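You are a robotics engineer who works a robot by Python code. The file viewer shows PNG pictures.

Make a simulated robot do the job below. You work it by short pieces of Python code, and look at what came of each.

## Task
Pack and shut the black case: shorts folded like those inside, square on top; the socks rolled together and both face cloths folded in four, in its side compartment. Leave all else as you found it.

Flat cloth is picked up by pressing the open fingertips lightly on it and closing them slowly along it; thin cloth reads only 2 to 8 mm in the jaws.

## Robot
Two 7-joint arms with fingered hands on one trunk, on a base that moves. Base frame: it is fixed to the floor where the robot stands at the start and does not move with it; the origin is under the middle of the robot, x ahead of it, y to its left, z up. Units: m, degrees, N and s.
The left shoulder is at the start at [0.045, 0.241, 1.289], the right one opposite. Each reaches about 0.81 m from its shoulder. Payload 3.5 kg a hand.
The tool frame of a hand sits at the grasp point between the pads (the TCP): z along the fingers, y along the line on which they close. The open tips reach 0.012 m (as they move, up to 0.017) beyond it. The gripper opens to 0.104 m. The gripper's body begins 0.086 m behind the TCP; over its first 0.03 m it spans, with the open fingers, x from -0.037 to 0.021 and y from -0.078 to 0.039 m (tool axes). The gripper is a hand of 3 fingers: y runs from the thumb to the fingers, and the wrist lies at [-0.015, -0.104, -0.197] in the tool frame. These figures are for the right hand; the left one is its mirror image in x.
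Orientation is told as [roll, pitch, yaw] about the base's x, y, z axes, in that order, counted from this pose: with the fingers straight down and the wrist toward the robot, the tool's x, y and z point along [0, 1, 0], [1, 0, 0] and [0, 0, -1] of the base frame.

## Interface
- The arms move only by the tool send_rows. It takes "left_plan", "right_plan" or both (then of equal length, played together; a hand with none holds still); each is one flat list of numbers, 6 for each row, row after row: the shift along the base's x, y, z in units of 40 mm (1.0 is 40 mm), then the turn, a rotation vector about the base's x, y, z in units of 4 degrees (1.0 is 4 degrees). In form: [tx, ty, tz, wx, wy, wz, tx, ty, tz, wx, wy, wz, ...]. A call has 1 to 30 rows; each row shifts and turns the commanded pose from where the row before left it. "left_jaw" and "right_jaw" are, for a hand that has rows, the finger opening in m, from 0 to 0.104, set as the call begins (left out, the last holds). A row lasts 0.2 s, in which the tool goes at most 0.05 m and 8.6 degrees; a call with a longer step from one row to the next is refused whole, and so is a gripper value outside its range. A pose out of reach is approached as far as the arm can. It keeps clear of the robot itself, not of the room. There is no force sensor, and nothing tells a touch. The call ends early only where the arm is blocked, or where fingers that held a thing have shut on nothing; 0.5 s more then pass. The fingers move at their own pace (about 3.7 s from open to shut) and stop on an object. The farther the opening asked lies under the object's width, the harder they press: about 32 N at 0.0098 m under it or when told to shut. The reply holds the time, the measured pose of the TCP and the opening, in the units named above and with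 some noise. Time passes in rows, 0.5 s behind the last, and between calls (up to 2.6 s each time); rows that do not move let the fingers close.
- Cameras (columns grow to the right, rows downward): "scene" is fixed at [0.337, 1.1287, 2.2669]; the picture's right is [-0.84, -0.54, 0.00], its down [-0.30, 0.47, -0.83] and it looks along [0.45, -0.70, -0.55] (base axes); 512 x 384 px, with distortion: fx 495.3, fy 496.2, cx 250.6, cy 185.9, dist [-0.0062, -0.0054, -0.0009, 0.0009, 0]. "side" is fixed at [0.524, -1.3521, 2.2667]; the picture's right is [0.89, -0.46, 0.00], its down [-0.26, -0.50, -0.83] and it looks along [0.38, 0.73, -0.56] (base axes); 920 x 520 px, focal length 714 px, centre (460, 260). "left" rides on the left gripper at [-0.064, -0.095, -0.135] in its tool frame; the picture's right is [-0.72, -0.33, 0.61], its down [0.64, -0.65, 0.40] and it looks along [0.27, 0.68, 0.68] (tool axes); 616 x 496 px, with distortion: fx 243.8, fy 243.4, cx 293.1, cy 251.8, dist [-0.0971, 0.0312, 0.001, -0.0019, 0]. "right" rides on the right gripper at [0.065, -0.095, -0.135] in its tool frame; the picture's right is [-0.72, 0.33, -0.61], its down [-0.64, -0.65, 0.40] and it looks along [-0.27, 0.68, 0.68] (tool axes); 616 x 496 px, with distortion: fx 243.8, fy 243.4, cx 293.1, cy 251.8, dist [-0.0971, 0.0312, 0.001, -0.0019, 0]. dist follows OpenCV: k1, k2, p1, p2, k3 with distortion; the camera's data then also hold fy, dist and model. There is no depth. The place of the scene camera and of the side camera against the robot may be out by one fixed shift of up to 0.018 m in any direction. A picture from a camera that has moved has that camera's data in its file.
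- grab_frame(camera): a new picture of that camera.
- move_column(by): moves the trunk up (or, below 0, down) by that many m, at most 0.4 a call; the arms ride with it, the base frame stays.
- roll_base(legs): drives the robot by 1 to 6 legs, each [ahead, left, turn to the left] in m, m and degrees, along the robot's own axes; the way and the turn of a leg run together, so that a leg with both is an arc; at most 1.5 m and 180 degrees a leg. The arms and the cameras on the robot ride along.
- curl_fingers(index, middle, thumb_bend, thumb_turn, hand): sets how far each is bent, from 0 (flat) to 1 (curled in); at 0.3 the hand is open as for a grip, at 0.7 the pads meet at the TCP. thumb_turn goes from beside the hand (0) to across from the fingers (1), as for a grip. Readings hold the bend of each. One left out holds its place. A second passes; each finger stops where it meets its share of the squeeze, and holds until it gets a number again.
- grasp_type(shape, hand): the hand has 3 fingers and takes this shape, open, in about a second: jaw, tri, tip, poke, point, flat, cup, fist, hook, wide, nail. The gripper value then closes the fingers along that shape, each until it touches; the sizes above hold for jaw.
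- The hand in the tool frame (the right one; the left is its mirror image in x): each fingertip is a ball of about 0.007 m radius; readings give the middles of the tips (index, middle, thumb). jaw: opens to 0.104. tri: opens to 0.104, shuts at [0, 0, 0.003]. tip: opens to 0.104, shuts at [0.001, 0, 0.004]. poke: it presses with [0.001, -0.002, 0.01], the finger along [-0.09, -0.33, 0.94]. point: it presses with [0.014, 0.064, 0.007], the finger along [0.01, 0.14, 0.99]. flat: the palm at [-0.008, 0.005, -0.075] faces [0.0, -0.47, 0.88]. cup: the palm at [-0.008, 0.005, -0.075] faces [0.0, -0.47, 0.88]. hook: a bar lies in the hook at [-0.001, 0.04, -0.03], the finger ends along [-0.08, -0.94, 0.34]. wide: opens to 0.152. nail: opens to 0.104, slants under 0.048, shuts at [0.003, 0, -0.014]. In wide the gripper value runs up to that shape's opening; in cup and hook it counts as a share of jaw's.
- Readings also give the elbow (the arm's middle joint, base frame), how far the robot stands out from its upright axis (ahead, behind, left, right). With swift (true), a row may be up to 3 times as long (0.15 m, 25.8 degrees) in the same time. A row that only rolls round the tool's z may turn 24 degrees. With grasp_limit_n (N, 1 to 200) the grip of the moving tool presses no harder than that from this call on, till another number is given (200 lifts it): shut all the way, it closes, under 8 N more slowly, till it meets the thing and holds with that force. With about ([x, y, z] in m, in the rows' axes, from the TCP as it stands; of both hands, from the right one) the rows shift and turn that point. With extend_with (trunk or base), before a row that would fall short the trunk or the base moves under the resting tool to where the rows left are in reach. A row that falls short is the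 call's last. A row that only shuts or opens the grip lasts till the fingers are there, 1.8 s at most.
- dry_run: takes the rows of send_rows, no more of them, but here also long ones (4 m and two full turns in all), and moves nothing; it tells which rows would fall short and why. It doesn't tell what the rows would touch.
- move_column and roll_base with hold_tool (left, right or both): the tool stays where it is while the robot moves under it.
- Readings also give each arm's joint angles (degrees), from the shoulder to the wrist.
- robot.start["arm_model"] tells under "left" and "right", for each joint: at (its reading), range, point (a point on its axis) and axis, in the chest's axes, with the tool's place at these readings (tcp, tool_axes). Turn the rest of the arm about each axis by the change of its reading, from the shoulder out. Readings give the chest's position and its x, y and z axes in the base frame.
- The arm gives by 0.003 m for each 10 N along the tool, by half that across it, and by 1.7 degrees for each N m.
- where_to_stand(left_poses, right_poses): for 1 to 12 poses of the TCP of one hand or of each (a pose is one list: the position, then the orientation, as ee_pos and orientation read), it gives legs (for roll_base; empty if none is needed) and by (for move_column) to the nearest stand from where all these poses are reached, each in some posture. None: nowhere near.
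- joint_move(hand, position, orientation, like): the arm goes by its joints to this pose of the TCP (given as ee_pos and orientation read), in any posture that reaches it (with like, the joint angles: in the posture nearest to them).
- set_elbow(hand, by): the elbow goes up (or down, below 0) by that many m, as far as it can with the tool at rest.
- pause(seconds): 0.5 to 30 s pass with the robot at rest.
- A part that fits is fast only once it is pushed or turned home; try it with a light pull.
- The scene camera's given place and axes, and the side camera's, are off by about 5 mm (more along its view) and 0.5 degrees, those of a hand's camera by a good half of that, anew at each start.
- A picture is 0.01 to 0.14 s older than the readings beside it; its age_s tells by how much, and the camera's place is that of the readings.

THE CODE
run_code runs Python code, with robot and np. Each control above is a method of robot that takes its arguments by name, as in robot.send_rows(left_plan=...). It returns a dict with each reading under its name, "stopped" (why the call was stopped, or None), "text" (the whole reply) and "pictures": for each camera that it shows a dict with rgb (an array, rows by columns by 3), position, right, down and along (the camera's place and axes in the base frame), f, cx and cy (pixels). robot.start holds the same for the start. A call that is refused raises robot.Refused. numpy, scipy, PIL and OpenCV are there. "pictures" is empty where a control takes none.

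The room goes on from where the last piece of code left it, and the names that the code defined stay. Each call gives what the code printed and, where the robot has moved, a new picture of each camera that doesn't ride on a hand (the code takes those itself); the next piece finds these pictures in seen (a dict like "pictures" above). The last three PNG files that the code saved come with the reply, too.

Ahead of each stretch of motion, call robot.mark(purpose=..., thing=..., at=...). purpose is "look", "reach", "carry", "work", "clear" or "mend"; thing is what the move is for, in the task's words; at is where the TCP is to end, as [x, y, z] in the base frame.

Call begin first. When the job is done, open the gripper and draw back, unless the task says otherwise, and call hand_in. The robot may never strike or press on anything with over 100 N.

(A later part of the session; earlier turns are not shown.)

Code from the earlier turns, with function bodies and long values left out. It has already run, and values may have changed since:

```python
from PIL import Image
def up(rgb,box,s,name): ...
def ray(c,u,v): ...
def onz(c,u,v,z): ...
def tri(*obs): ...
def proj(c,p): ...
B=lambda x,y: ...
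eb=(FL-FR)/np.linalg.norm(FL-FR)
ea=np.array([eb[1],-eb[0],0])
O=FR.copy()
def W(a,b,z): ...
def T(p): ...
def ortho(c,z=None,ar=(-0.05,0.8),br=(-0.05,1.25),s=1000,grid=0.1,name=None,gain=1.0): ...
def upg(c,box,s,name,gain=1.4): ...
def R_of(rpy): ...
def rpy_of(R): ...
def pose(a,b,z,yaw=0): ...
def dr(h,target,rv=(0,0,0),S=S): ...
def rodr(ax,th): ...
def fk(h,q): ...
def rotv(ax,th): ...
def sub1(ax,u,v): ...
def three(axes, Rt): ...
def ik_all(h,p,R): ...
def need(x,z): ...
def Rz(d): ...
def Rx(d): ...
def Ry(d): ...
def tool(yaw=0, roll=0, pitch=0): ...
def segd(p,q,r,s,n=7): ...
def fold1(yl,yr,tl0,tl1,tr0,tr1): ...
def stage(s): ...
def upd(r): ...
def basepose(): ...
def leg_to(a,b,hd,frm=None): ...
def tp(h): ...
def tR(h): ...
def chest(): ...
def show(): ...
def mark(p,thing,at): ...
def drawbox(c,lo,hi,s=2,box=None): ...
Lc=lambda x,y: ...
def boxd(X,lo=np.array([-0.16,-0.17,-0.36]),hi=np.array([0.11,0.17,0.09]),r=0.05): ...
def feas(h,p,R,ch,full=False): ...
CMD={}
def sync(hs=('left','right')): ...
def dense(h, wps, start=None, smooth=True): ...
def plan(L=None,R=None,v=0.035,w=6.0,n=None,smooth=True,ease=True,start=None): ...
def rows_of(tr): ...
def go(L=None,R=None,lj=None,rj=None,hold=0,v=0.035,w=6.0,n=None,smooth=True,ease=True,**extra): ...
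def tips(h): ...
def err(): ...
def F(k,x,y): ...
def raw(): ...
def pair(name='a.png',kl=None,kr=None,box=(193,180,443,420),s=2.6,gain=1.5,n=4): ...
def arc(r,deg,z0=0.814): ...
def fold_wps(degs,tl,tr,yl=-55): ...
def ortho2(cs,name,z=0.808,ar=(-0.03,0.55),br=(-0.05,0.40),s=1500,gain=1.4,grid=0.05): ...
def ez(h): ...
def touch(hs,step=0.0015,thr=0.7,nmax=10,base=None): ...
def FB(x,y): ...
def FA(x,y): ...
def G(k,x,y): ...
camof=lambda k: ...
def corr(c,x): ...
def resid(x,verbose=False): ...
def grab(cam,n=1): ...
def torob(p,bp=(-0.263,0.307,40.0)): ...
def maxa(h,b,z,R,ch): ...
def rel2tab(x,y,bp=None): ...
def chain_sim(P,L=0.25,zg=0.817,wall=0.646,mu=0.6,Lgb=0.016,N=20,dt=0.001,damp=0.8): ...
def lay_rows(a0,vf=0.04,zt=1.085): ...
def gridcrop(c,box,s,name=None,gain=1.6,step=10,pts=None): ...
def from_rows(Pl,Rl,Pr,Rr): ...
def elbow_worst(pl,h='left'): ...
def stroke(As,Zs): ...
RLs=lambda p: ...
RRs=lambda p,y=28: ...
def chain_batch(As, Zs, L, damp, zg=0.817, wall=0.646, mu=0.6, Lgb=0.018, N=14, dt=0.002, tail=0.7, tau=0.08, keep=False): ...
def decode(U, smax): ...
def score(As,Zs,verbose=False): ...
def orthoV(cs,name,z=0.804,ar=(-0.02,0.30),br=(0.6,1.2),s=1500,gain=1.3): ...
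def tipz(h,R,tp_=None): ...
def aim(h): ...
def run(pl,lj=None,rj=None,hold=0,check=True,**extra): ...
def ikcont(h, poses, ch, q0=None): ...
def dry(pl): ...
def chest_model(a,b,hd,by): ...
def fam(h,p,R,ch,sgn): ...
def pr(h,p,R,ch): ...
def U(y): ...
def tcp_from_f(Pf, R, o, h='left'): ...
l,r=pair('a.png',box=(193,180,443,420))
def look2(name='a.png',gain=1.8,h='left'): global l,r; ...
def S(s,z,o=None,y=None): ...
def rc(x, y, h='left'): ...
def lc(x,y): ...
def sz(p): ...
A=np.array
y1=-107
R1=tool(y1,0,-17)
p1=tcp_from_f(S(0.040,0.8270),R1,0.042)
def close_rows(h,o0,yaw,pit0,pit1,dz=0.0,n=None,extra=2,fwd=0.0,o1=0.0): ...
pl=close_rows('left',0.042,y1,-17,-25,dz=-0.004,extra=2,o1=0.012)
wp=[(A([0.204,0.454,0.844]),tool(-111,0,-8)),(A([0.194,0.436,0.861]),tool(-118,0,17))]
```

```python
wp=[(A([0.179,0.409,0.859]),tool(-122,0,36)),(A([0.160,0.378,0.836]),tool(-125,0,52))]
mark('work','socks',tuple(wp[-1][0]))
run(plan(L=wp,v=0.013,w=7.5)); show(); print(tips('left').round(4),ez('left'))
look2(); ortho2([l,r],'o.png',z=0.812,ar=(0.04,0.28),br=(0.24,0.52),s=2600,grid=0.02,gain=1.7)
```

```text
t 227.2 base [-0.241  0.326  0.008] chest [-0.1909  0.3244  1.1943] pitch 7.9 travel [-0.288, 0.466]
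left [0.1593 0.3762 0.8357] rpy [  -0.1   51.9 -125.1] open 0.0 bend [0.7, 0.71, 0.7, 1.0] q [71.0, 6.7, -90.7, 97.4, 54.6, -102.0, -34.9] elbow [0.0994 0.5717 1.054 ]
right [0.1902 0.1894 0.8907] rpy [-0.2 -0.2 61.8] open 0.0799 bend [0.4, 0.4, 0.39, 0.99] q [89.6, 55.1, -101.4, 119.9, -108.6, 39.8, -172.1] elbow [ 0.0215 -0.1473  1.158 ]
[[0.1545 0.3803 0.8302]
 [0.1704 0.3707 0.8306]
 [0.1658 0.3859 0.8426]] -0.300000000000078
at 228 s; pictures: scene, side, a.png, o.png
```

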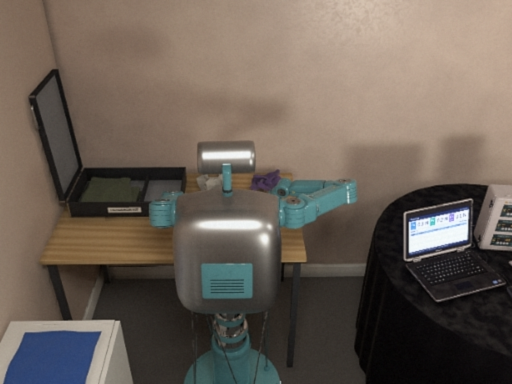

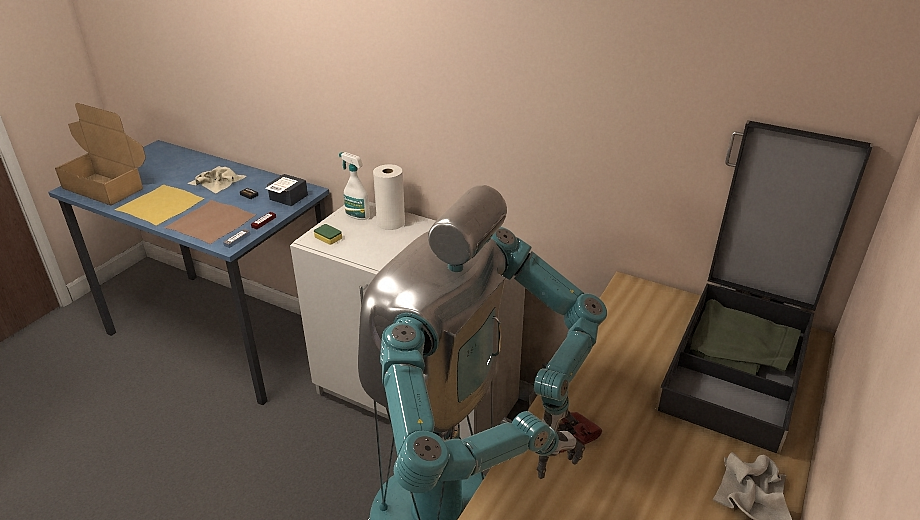

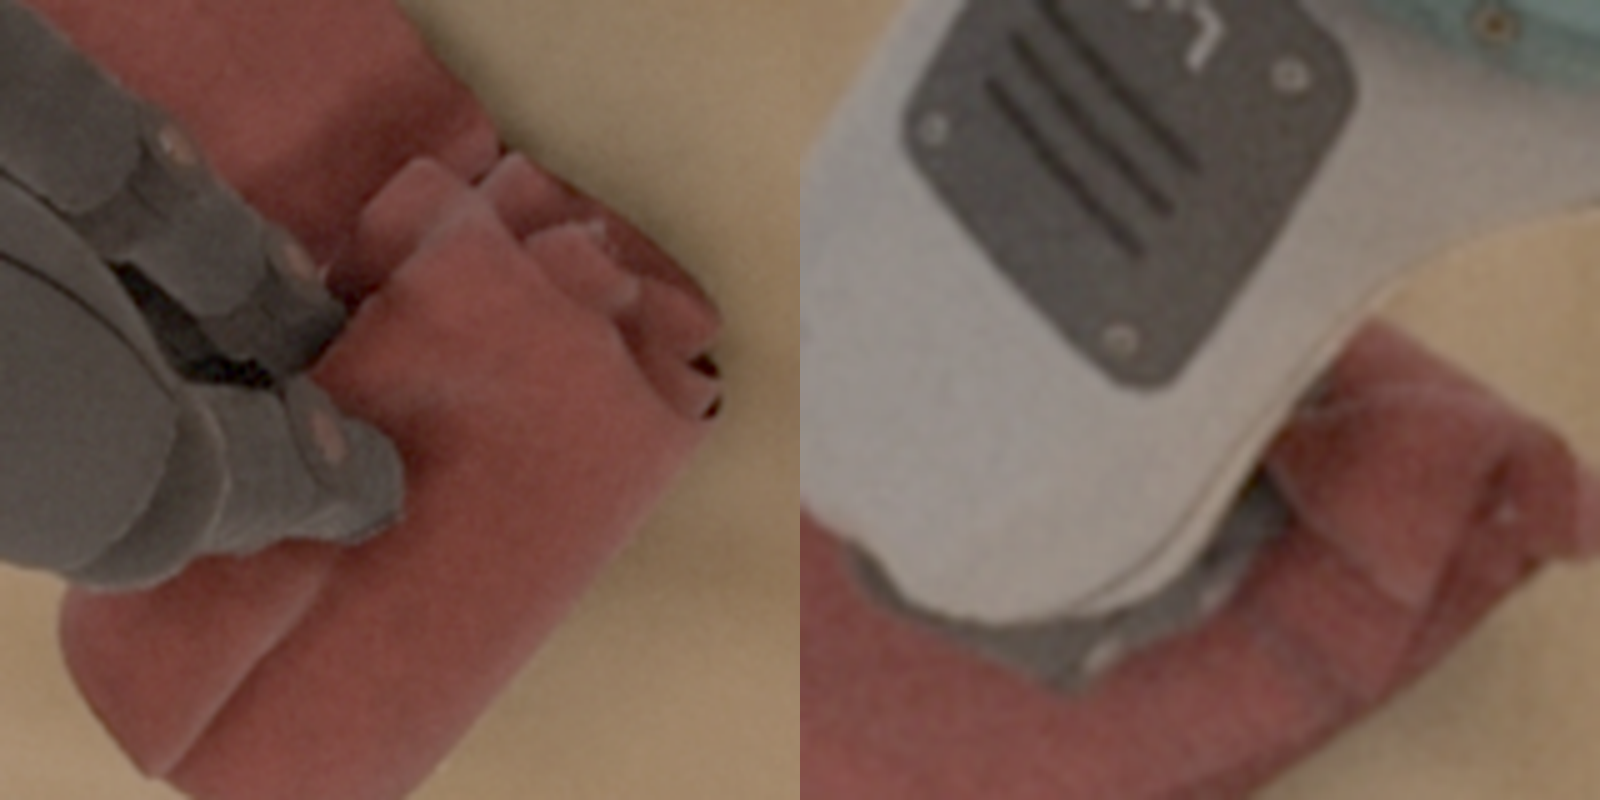

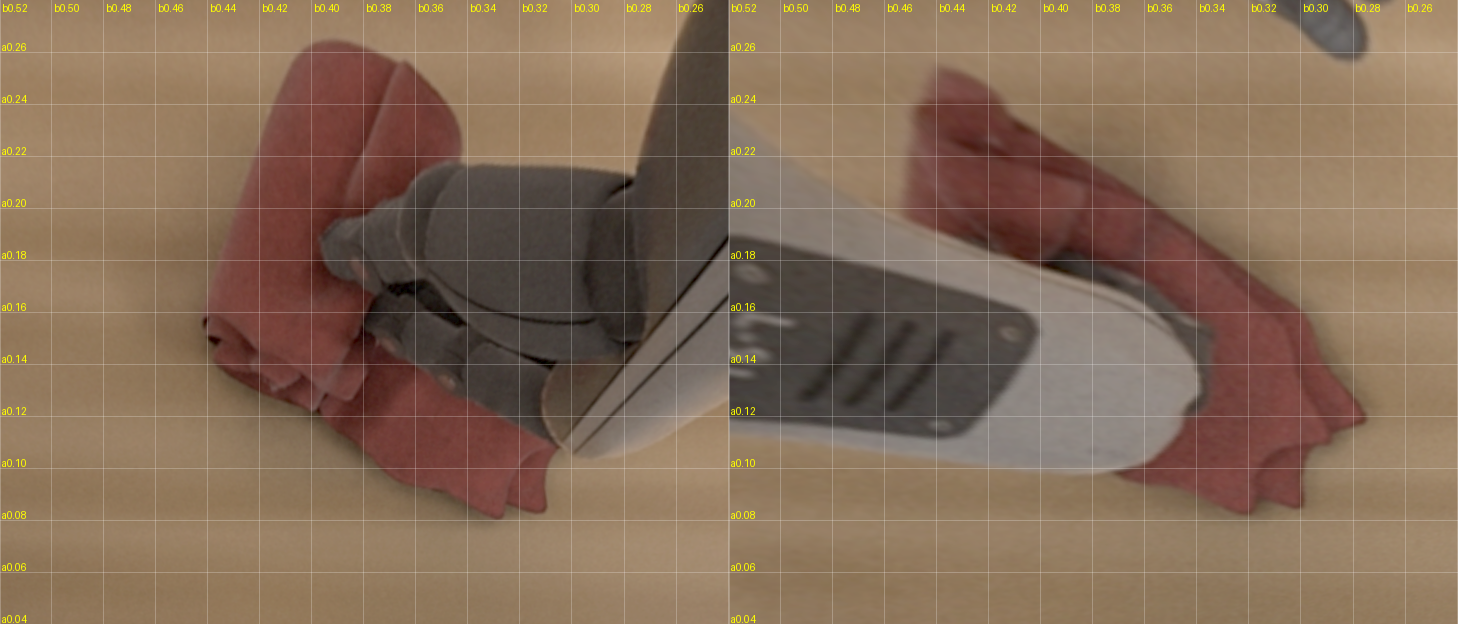

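```python
l=grab('left',8); r=grab('right',8); s=grab('side',8)
uv=proj(r,W(0.22,0.39,0.82)); u,v=int(uv[0]),int(uv[1])
a=gridcrop(l,(295,235,400,325),9,gain=2.0,step=0); b=gridcrop(r,(u-40,v-35,u+35,v+40),11,gain=2.0,step=0)
im=Image.new('RGB',(a.width+b.width,max(a.height,b.height))); im.paste(a,(0,0)); im.paste(b,(a.width,0)); im.save('a.png')
gridcrop(s,(560,400,620,460),12,'b.png',gain=2.0,step=0)
```

```text
at 231 s; pictures: a.png, b.png
```

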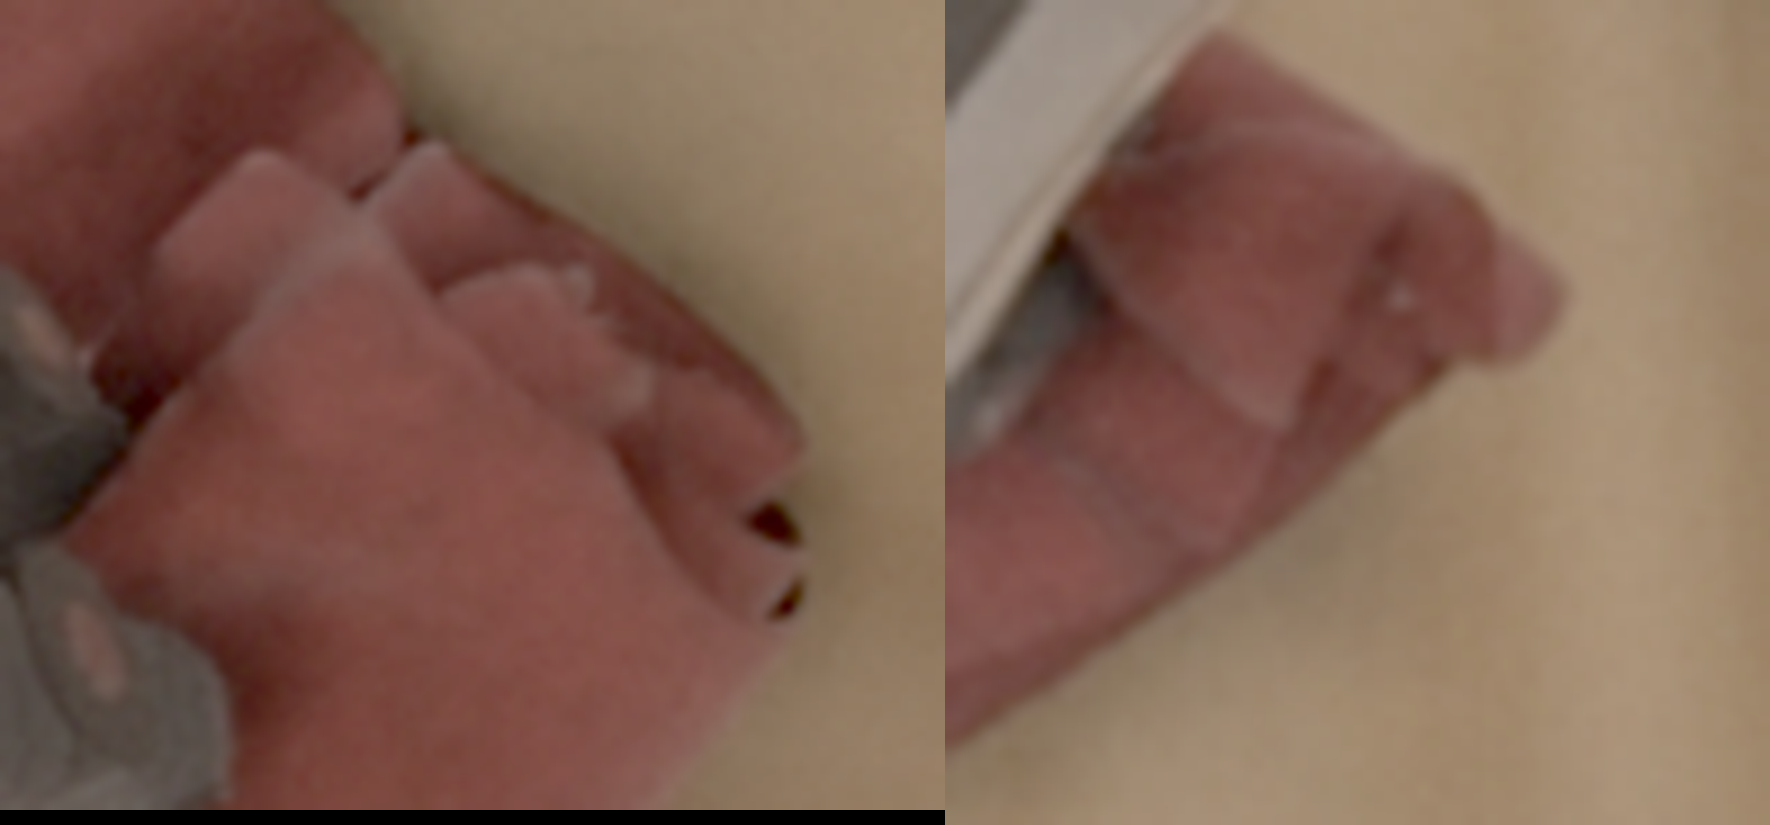

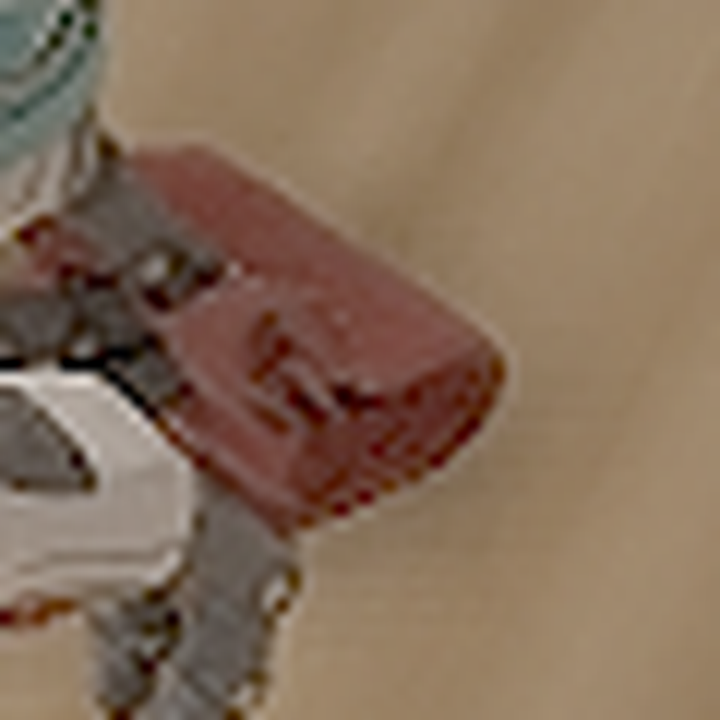

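```python
p0,R0c=CMD['left']; zt=R0c[:,2]; yt=R0c[:,1]; u=U(-125)
mark('clear','socks',(0.19,0.41,0.885))
q=p0+u*0.006-[0,0,0.003]
P=[p0+u*0.003-[0,0,0.0015],q,q-zt*0.002,q-zt*0.010,q-zt*0.021,q-zt*0.032]
run(from_rows(P,[R0c]*6,None,None),lj=0.022)
look2('b.png')
go(L=[(A([0.155,0.368,0.884]),tool(-122,0,28)),(A([0.186,0.412,0.886]),tool(-116,0,-2))],lj=0.05,v=0.022,w=7.5); show()
look2(); ortho2([l,r],'o.png',z=0.812,ar=(0.04,0.28),br=(0.24,0.52),s=2600,grid=0.02,gain=1.7)
```

```text
left max step 0.011 0.0
t 235.9 base [-0.241  0.326  0.008] chest [-0.1908  0.3245  1.1934] pitch 7.9 travel [-0.288, 0.466]
left [0.1859 0.4106 0.8855] rpy [   0.2   -2.  -115.7] open 0.0485 bend [0.51, 0.51, 0.53, 1.0] q [62.6, 32.5, -60.7, 94.3, 95.9, -81.5, -63.9] elbow [0.0553 0.7061 1.047 ]
right [0.1902 0.1894 0.8907] rpy [-0.2 -0.2 61.8] open 0.0799 bend [0.4, 0.4, 0.39, 0.99] q [89.7, 55.2, -101.4, 120.1, -108.5, 39.9, -172.1] elbow [ 0.0224 -0.1479  1.157 ]
at 236 s; pictures: scene, side, b.png, a.png, o.png
```

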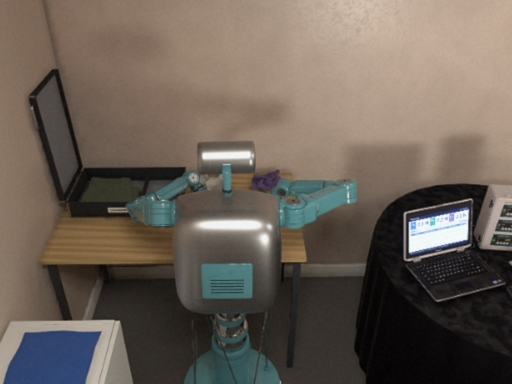

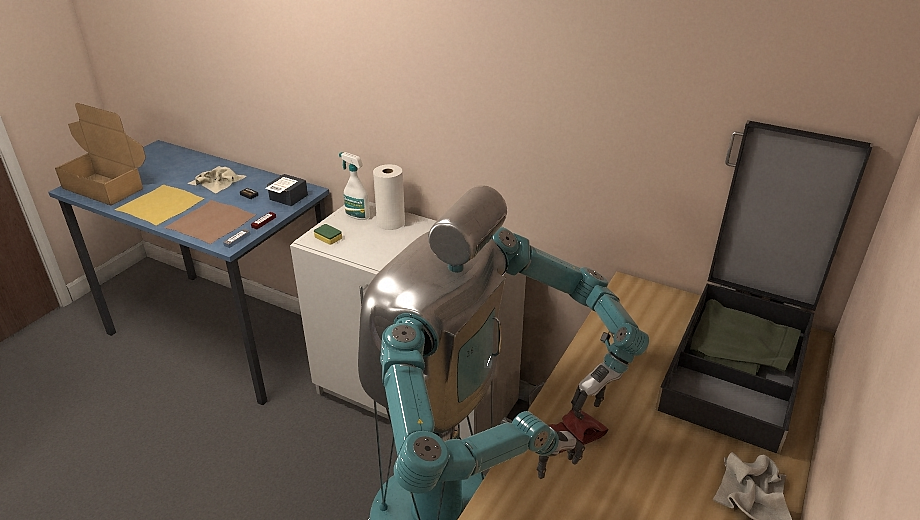

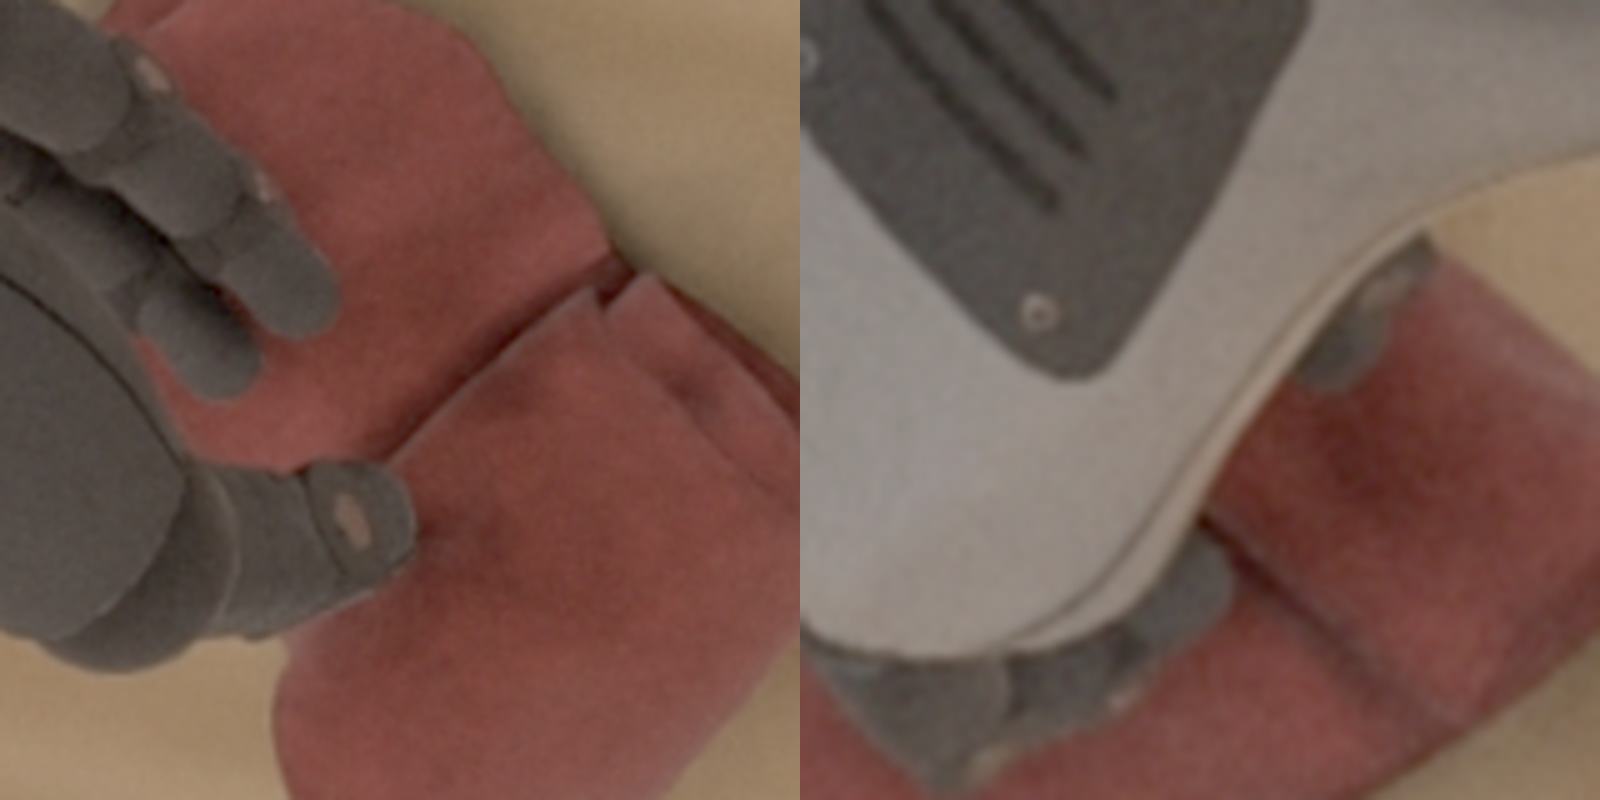

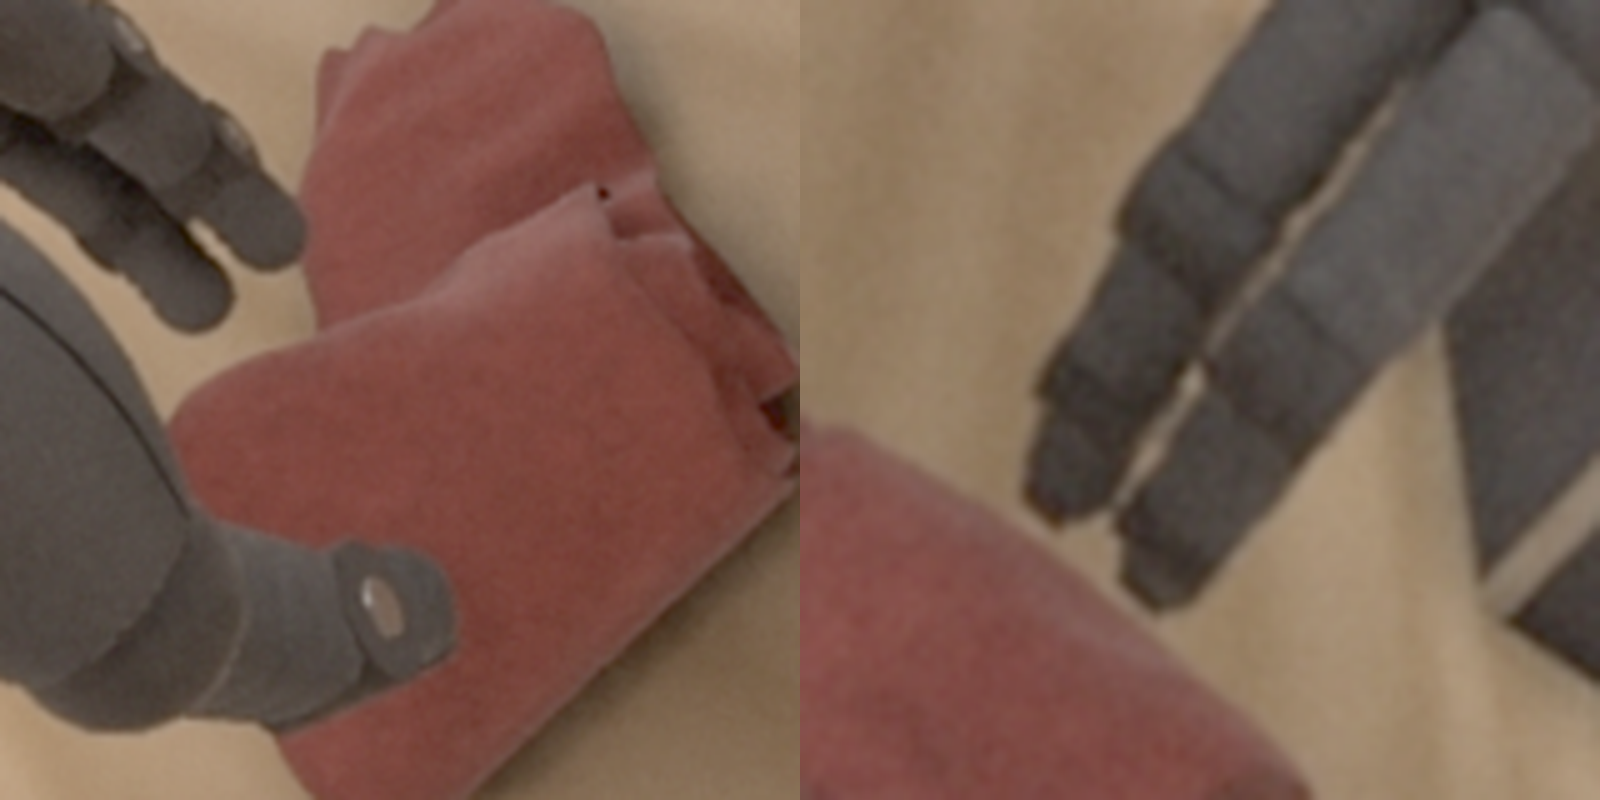

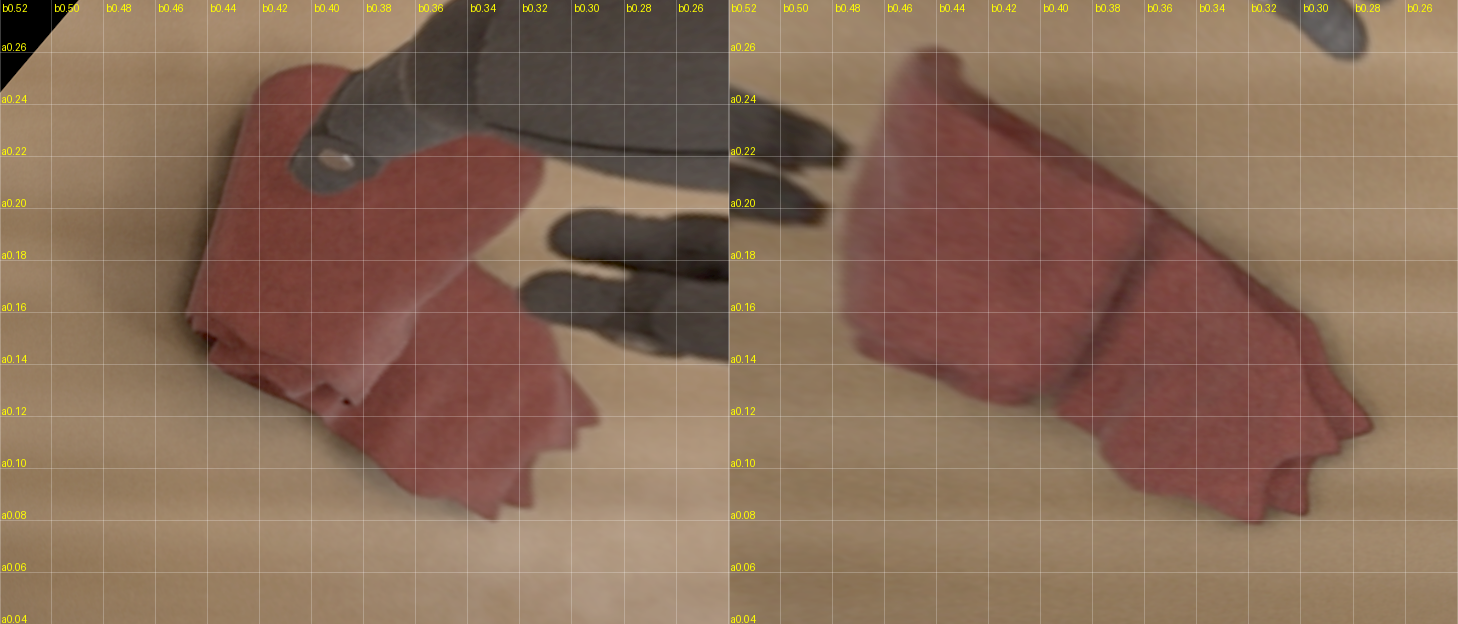

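```python
s=grab('side',8); l=grab('left',6); r=grab('right',6)
def redmask(c):
    x=c['rgb'].astype(float); return ((x[...,0]>1.75*x[...,1])&(x[...,0]>25))
def hull(cams,ar,br,zr=(0.801,0.88),st=0.002):
    a=np.arange(*ar,st);b=np.arange(*br,st);z=np.arange(*zr,st); G=np.stack(np.meshgrid(a,b,z,indexing='ij'),-1)
    pts=O+G[...,0:1]*ea+G[...,1:2]*eb+G[...,2:3]*np.array([0,0,1.]); ok=np.ones(G.shape[:3],bool)
    for c,m in cams:
        uv=np.round(proj(c,pts)).astype(int); H,Wd=m.shape; ins=(uv[...,0]>=0)&(uv[...,0]<Wd)&(uv[...,1]>=0)&(uv[...,1]<H)
        ok&=~ins|m[np.clip(uv[...,1],0,H-1),np.clip(uv[...,0],0,Wd-1)]
    return a,b,z,ok
def notwood(c):
    x=c['rgb'].astype(float); wood=(x[...,1]>1.3*x[...,2])&(x[...,0]<1.7*x[...,1])&(x[...,0]>1.15*x[...,1]); return ~wood
a_,b_,z_,ok=hull([(c,notwood(c)) for c in (l,r,s)],(0.06,0.28),(0.27,0.48))
top=np.where(ok.any(2),z_[ok.shape[2]-1-np.argmax(ok[...,::-1],2)],0.8)
for i in range(len(a_)-1,-1,-5): print('%.3f'%a_[i],' '.join('%2d'%round((t-0.8)*1000) for t in top[i,::-5]))
print('     ',' '.join('%2d'%round(x*100) for x in b_[::-5]))
uv=proj(r,W(0.18,0.39,0.82)); u,v=int(uv[0]),int(uv[1])
a=gridcrop(l,(255,205,435,400),4.3,gain=2.0,step=0); b=gridcrop(r,(u-65,v-55,u+55,v+65),7,gain=2.0,step=0)
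im=Image.new('RGB',(a.width+b.width,max(a.height,b.height))); im.paste(a,(0,0)); im.paste(b,(a.width,0)); im.save('a.png')
gridcrop(s,(550,400,620,460),12,'b.png',gain=2.0,step=0)
```

```text
0.280  0  0  0  0  0  0  0  0  0  0  0  0  0  0  0  0  0  0  0  0  0
0.270  0  0  0  0  0  0  0  0  0  0  0  0  0  0  0  0  0  0  0  0  0
0.260  0  0  0  0  0  0  0  0  0  0  0  0  0  0  0  0  0  0  0  0  0
0.250  0  0  0  0  0  0  0  0  0  0  0  0  0  0  0  0  0  0  0  0  0
0.240  0  0  0  0  0  0 33 37  0  0  0  0  0  0  0  0  0  0  0  0  0
0.230  0  0  0  0  0 27 35 41 47 43  0  0  0  0  0  0  0  0  0  0  0
0.220  0  0  0  0  0 29 37 43 49 53 61 63  0  0  0  0  0  0  0  0  0
0.210  0  0  0  0 23 35 39 45 51 57 63 67 73 75  0  0  0  0  0  0  0
0.200  0  0 79 79 79 35 51 47 53 57 65 63 53 79 79  0  0  0  0  0  0
0.190  0 79 73 77 31 39 45 63 75 79 67 55 69 63 57 53  0  0  0  0  0
0.180  0  0  0 21 33 47 53 51 75 61 55 75 79 79 79 79 79 79  0  0  0
0.170  0  0  0 23 35 41 35 53 71 77 67 77 75 79 79 79 79 75 79  0  0
0.160  0  0  0 23 27 41 45 53 59 65 71 67 79 79 79 79 75 79 75 79 77
0.150  0  0  0 27 33 41 47 53 61 67 71 69 59 49 41 31 79 79 79 79 79
0.140  0  0  0  0 31 39 45 51 53 59 65 73 65 57 45 35 25 15  5  0  0
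0.130  0  0  0  0  0  0 23 31 37 47 49 43 47 53 51 43 33 21 11  1  0
0.120  0  0  0  0  0  0  0  0  0 15 21 25 35 49 45 39 31 25 17  9  0
0.110  0  0  0  0  0  0  0  0  0  0 11 21 29 39 33 27  7  9 11  0  0
0.100  0  0  0  0  0  0  0  0  0  0  0 15 25 33 31  3  9  3  0  0  0
0.090  0  0  0  0  0  0  0  0  0  0  0  0  9 19 29 23 45 37  0  0  0
0.080  0  0  0  0  0  0  0  0  0  0  0  0  0  0  0  7  0  0  0  0  0
0.070  0  0  0  0  0  0  0  0  0  0  0  0  0  0  0  0  0  0  0  0  0
0.060  0  0  0  0  0  0  0  0  0  0  0  0  0  0  0  0  0  0  0  0  0
      48 47 46 45 44 43 42 41 40 39 38 37 36 35 34 33 32 31 30 29 28
at 236 s; pictures: a.png, b.png
```

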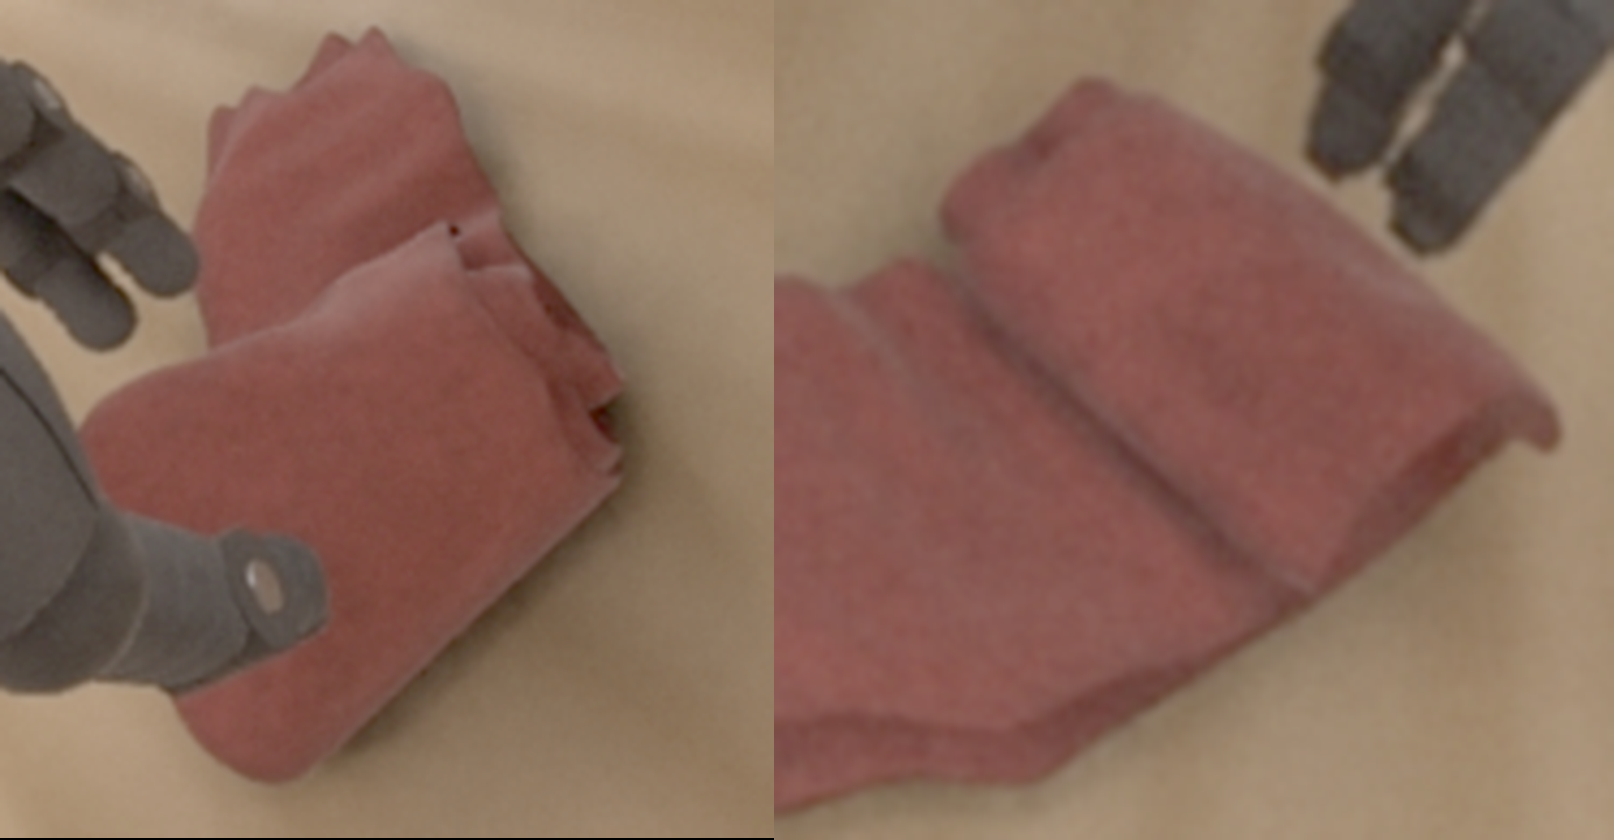

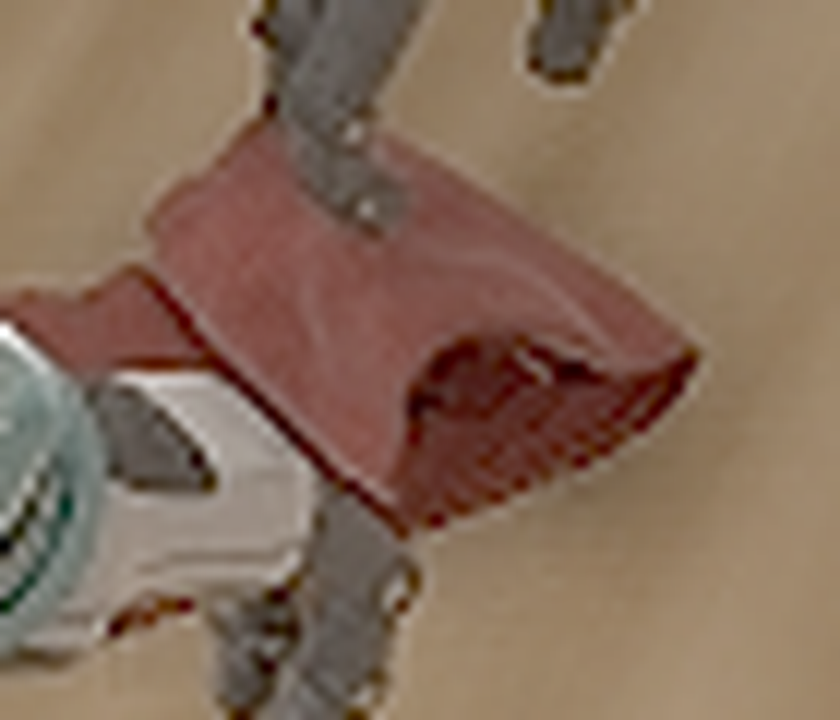

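```python
y1=-116; cuff=np.array([0.196,0.4375,0])
R1=tool(y1,0,-20); p1=tcp_from_f(S(0.040,0.8320),R1,0.0485); print(p1)
mark('reach','socks',tuple(p1))
pR=CMD['right'][0].copy()
go(L=[(p1+[0.002,0.004,0.026],R1),(p1,R1)],R=[(pR+[0.02,-0.025,0.01],tool(56,0,0)),(np.array([0.235,0.135,0.91]),tool(48,0,0))],v=0.018)
show(); print(tips('left').round(4),ez('left'))
look2('b.png')
pl=close_rows('left',0.0485,y1,-20,-30,dz=-0.006,extra=2,o1=0.010)
mark('work','socks',(0.125,0.316,0.836))
run(pl,lj=0.0); show(); print(tips('left').round(4),ez('left'))
look2('a.png')
```

```text
[0.1896 0.4301 0.8246]
t 237.8 base [-0.241  0.326  0.008] chest [-0.1907  0.3245  1.1934] pitch 7.9 travel [-0.288, 0.466]
left [0.1888 0.4282 0.8239] rpy [   0.2  -20.  -115.8] open 0.0488 bend [0.51, 0.51, 0.53, 1.0] q [52.0, 31.3, -54.5, 75.2, 108.7, -82.2, -89.2] elbow [0.0288 0.7019 1.008 ]
right [0.2347 0.1344 0.9109] rpy [ 0.1 -0.3 47.8] open 0.0799 bend [0.4, 0.4, 0.39, 0.99] q [91.5, 60.5, -98.6, 115.7, -106.8, 41.9, -167.4] elbow [ 0.0005 -0.1647  1.167 ]
[[0.1694 0.4029 0.8314]
 [0.1849 0.3953 0.8306]
 [0.2021 0.4548 0.8101]] -0.7007946938236698
left max step 0.0031 1.4
t 240.5 base [-0.241  0.326  0.008] chest [-0.1912  0.3243  1.1943] pitch 7.9 travel [-0.288, 0.466]
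left [0.1807 0.4114 0.8243] rpy [   0.2  -29.9 -116.3] open 0.0079 bend [0.68, 0.69, 0.63, 1.0] q [50.0, 28.2, -53.1, 68.0, 116.2, -84.7, -96.0] elbow [0.0276 0.6872 0.998 ]
right [0.2344 0.1341 0.911 ] rpy [ 0.  -0.3 47.9] open 0.0799 bend [0.4, 0.4, 0.39, 0.99] q [91.4, 60.5, -98.7, 115.6, -106.9, 41.7, -167.6] elbow [ 0.0006 -0.1648  1.168 ]
[[0.1709 0.4071 0.8234]
 [0.186  0.3976 0.8235]
 [0.1888 0.4257 0.8104]] 1.2689110867544207
at 241 s; pictures: scene, side, b.png, a.png
```

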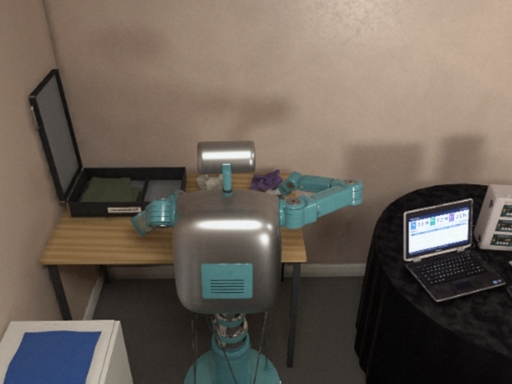

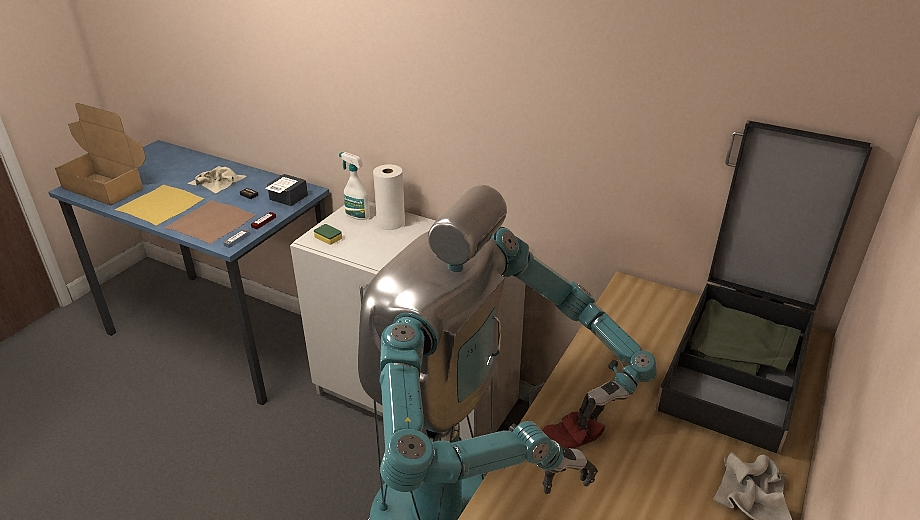

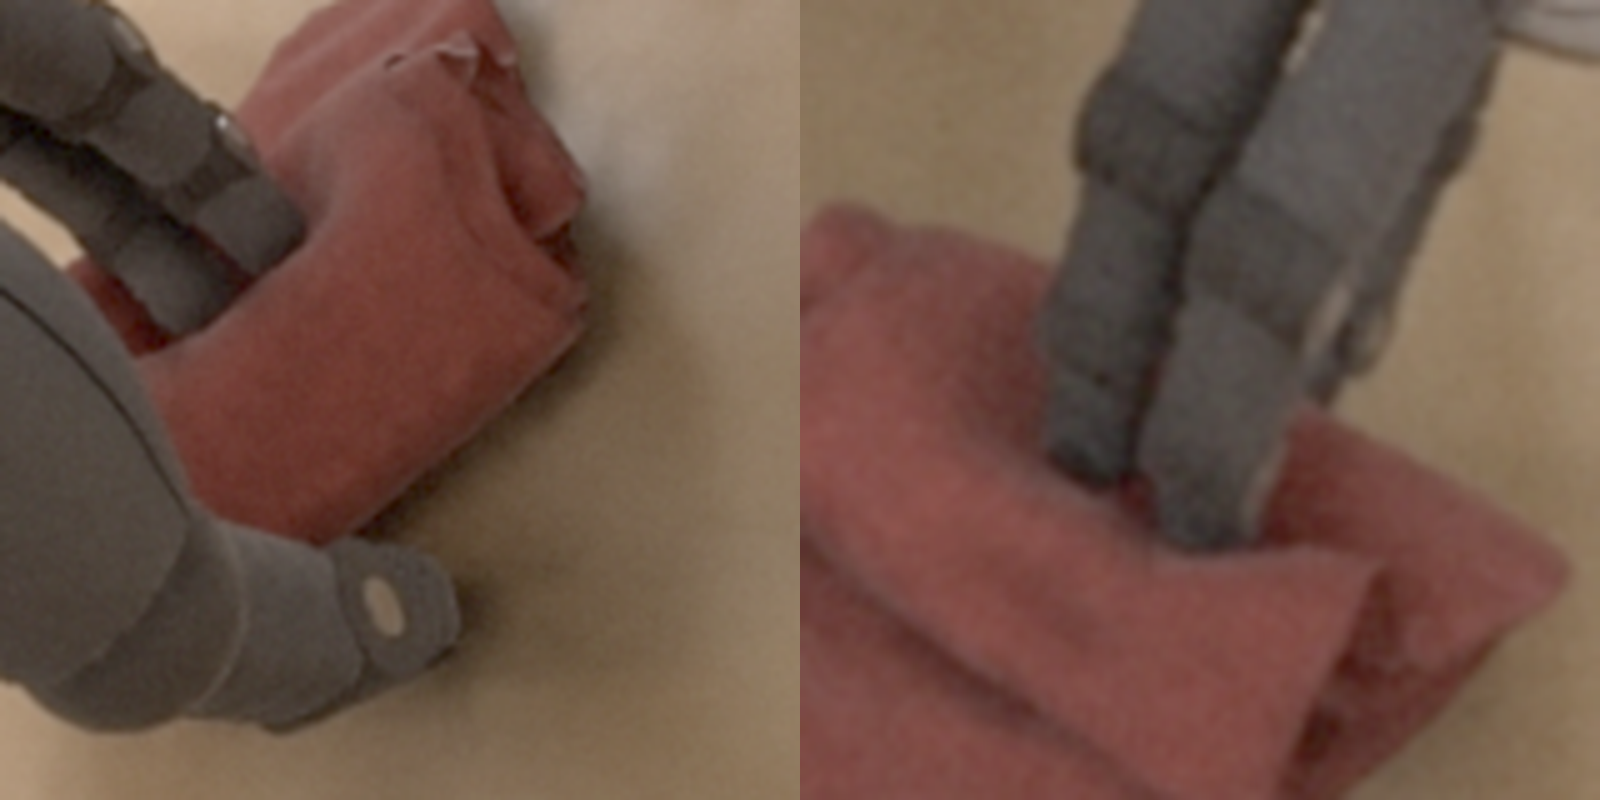

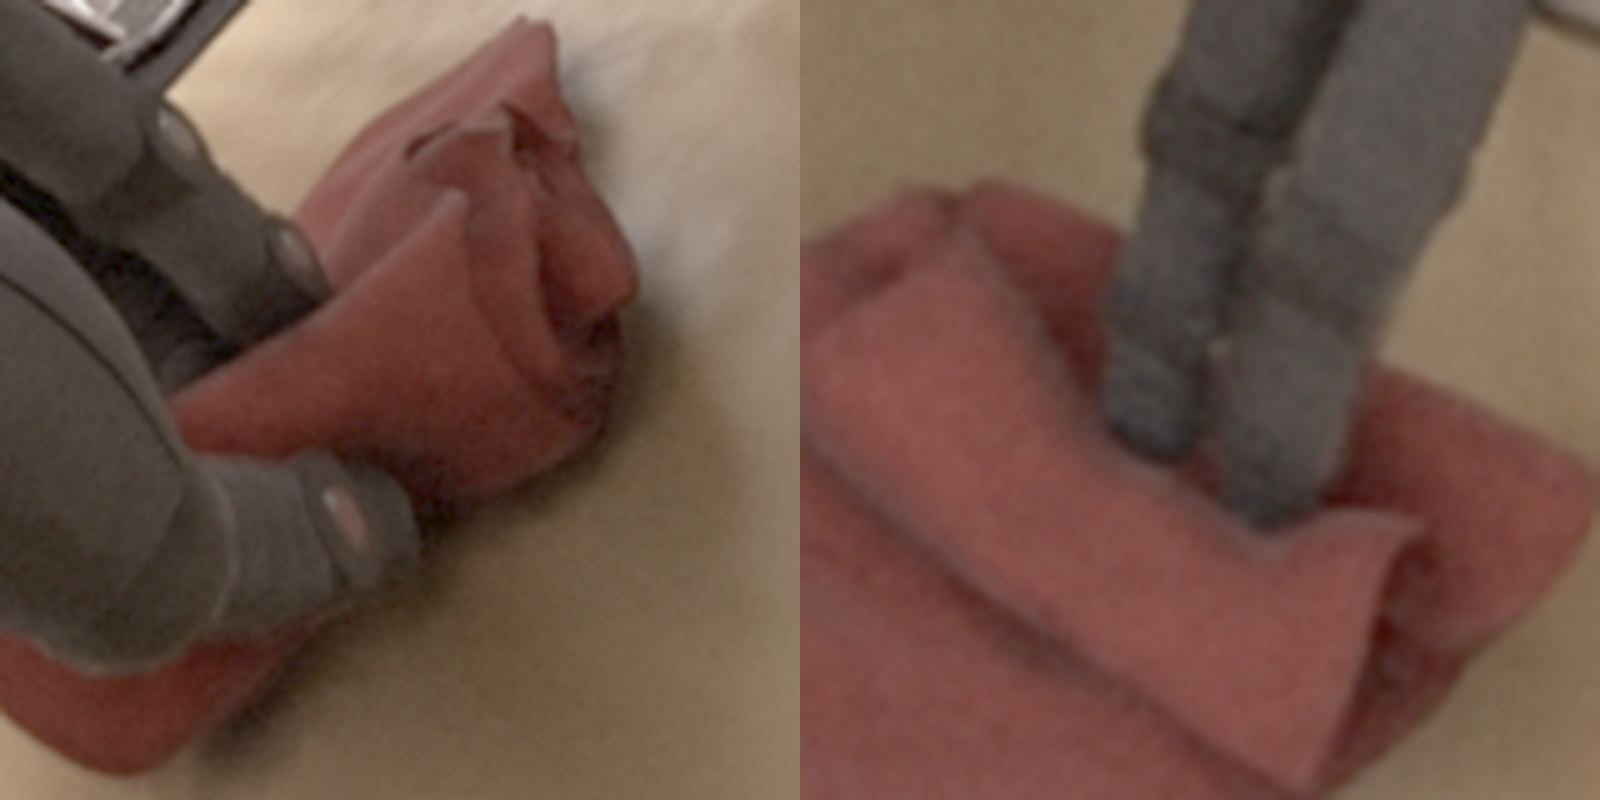

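```python
p0=CMD['left'][0].copy(); u=U(-124)
def Q(s,z): q=p0+u*s; q[2]=z; return q
wp=[(Q(0.003,0.846),tool(-118,0,-12)),(Q(0.028,0.864),tool(-120,0,13)),(Q(0.068,0.860),tool(-123,0,36)),(Q(0.108,0.834),tool(-124,0,52))]
mark('work','socks',tuple(wp[-1][0]))
run(plan(L=wp,v=0.014,w=7.5)); show(); print(tips('left').round(4),ez('left'))
look2(); ortho2([l,r],'o.png',z=0.812,ar=(0.02,0.26),br=(0.22,0.48),s=2600,grid=0.02,gain=1.7)
s=grab('side',8); gridcrop(s,(540,400,620,480),10,'b.png',gain=2.0,step=0)
```

```text
t 244.3 base [-0.241  0.326  0.008] chest [-0.1909  0.3244  1.1941] pitch 7.9 travel [-0.288, 0.466]
left [0.1204 0.3218 0.8333] rpy [   0.2   51.9 -124.1] open 0.0 bend [0.71, 0.71, 0.64, 1.0] q [71.7, -3.7, -95.0, 93.2, 57.0, -101.9, -26.5] elbow [0.0965 0.5175 1.057 ]
right [0.2345 0.1343 0.911 ] rpy [ 0.  -0.3 47.9] open 0.0799 bend [0.4, 0.4, 0.39, 0.99] q [91.4, 60.5, -98.7, 115.6, -106.8, 41.8, -167.6] elbow [ 0.0006 -0.1648  1.168 ]
[[0.1166 0.328  0.8299]
 [0.131  0.3182 0.8297]
 [0.1291 0.3347 0.8464]] -0.6999999999998119
at 244 s; pictures: scene, side, a.png, o.png, b.png
```

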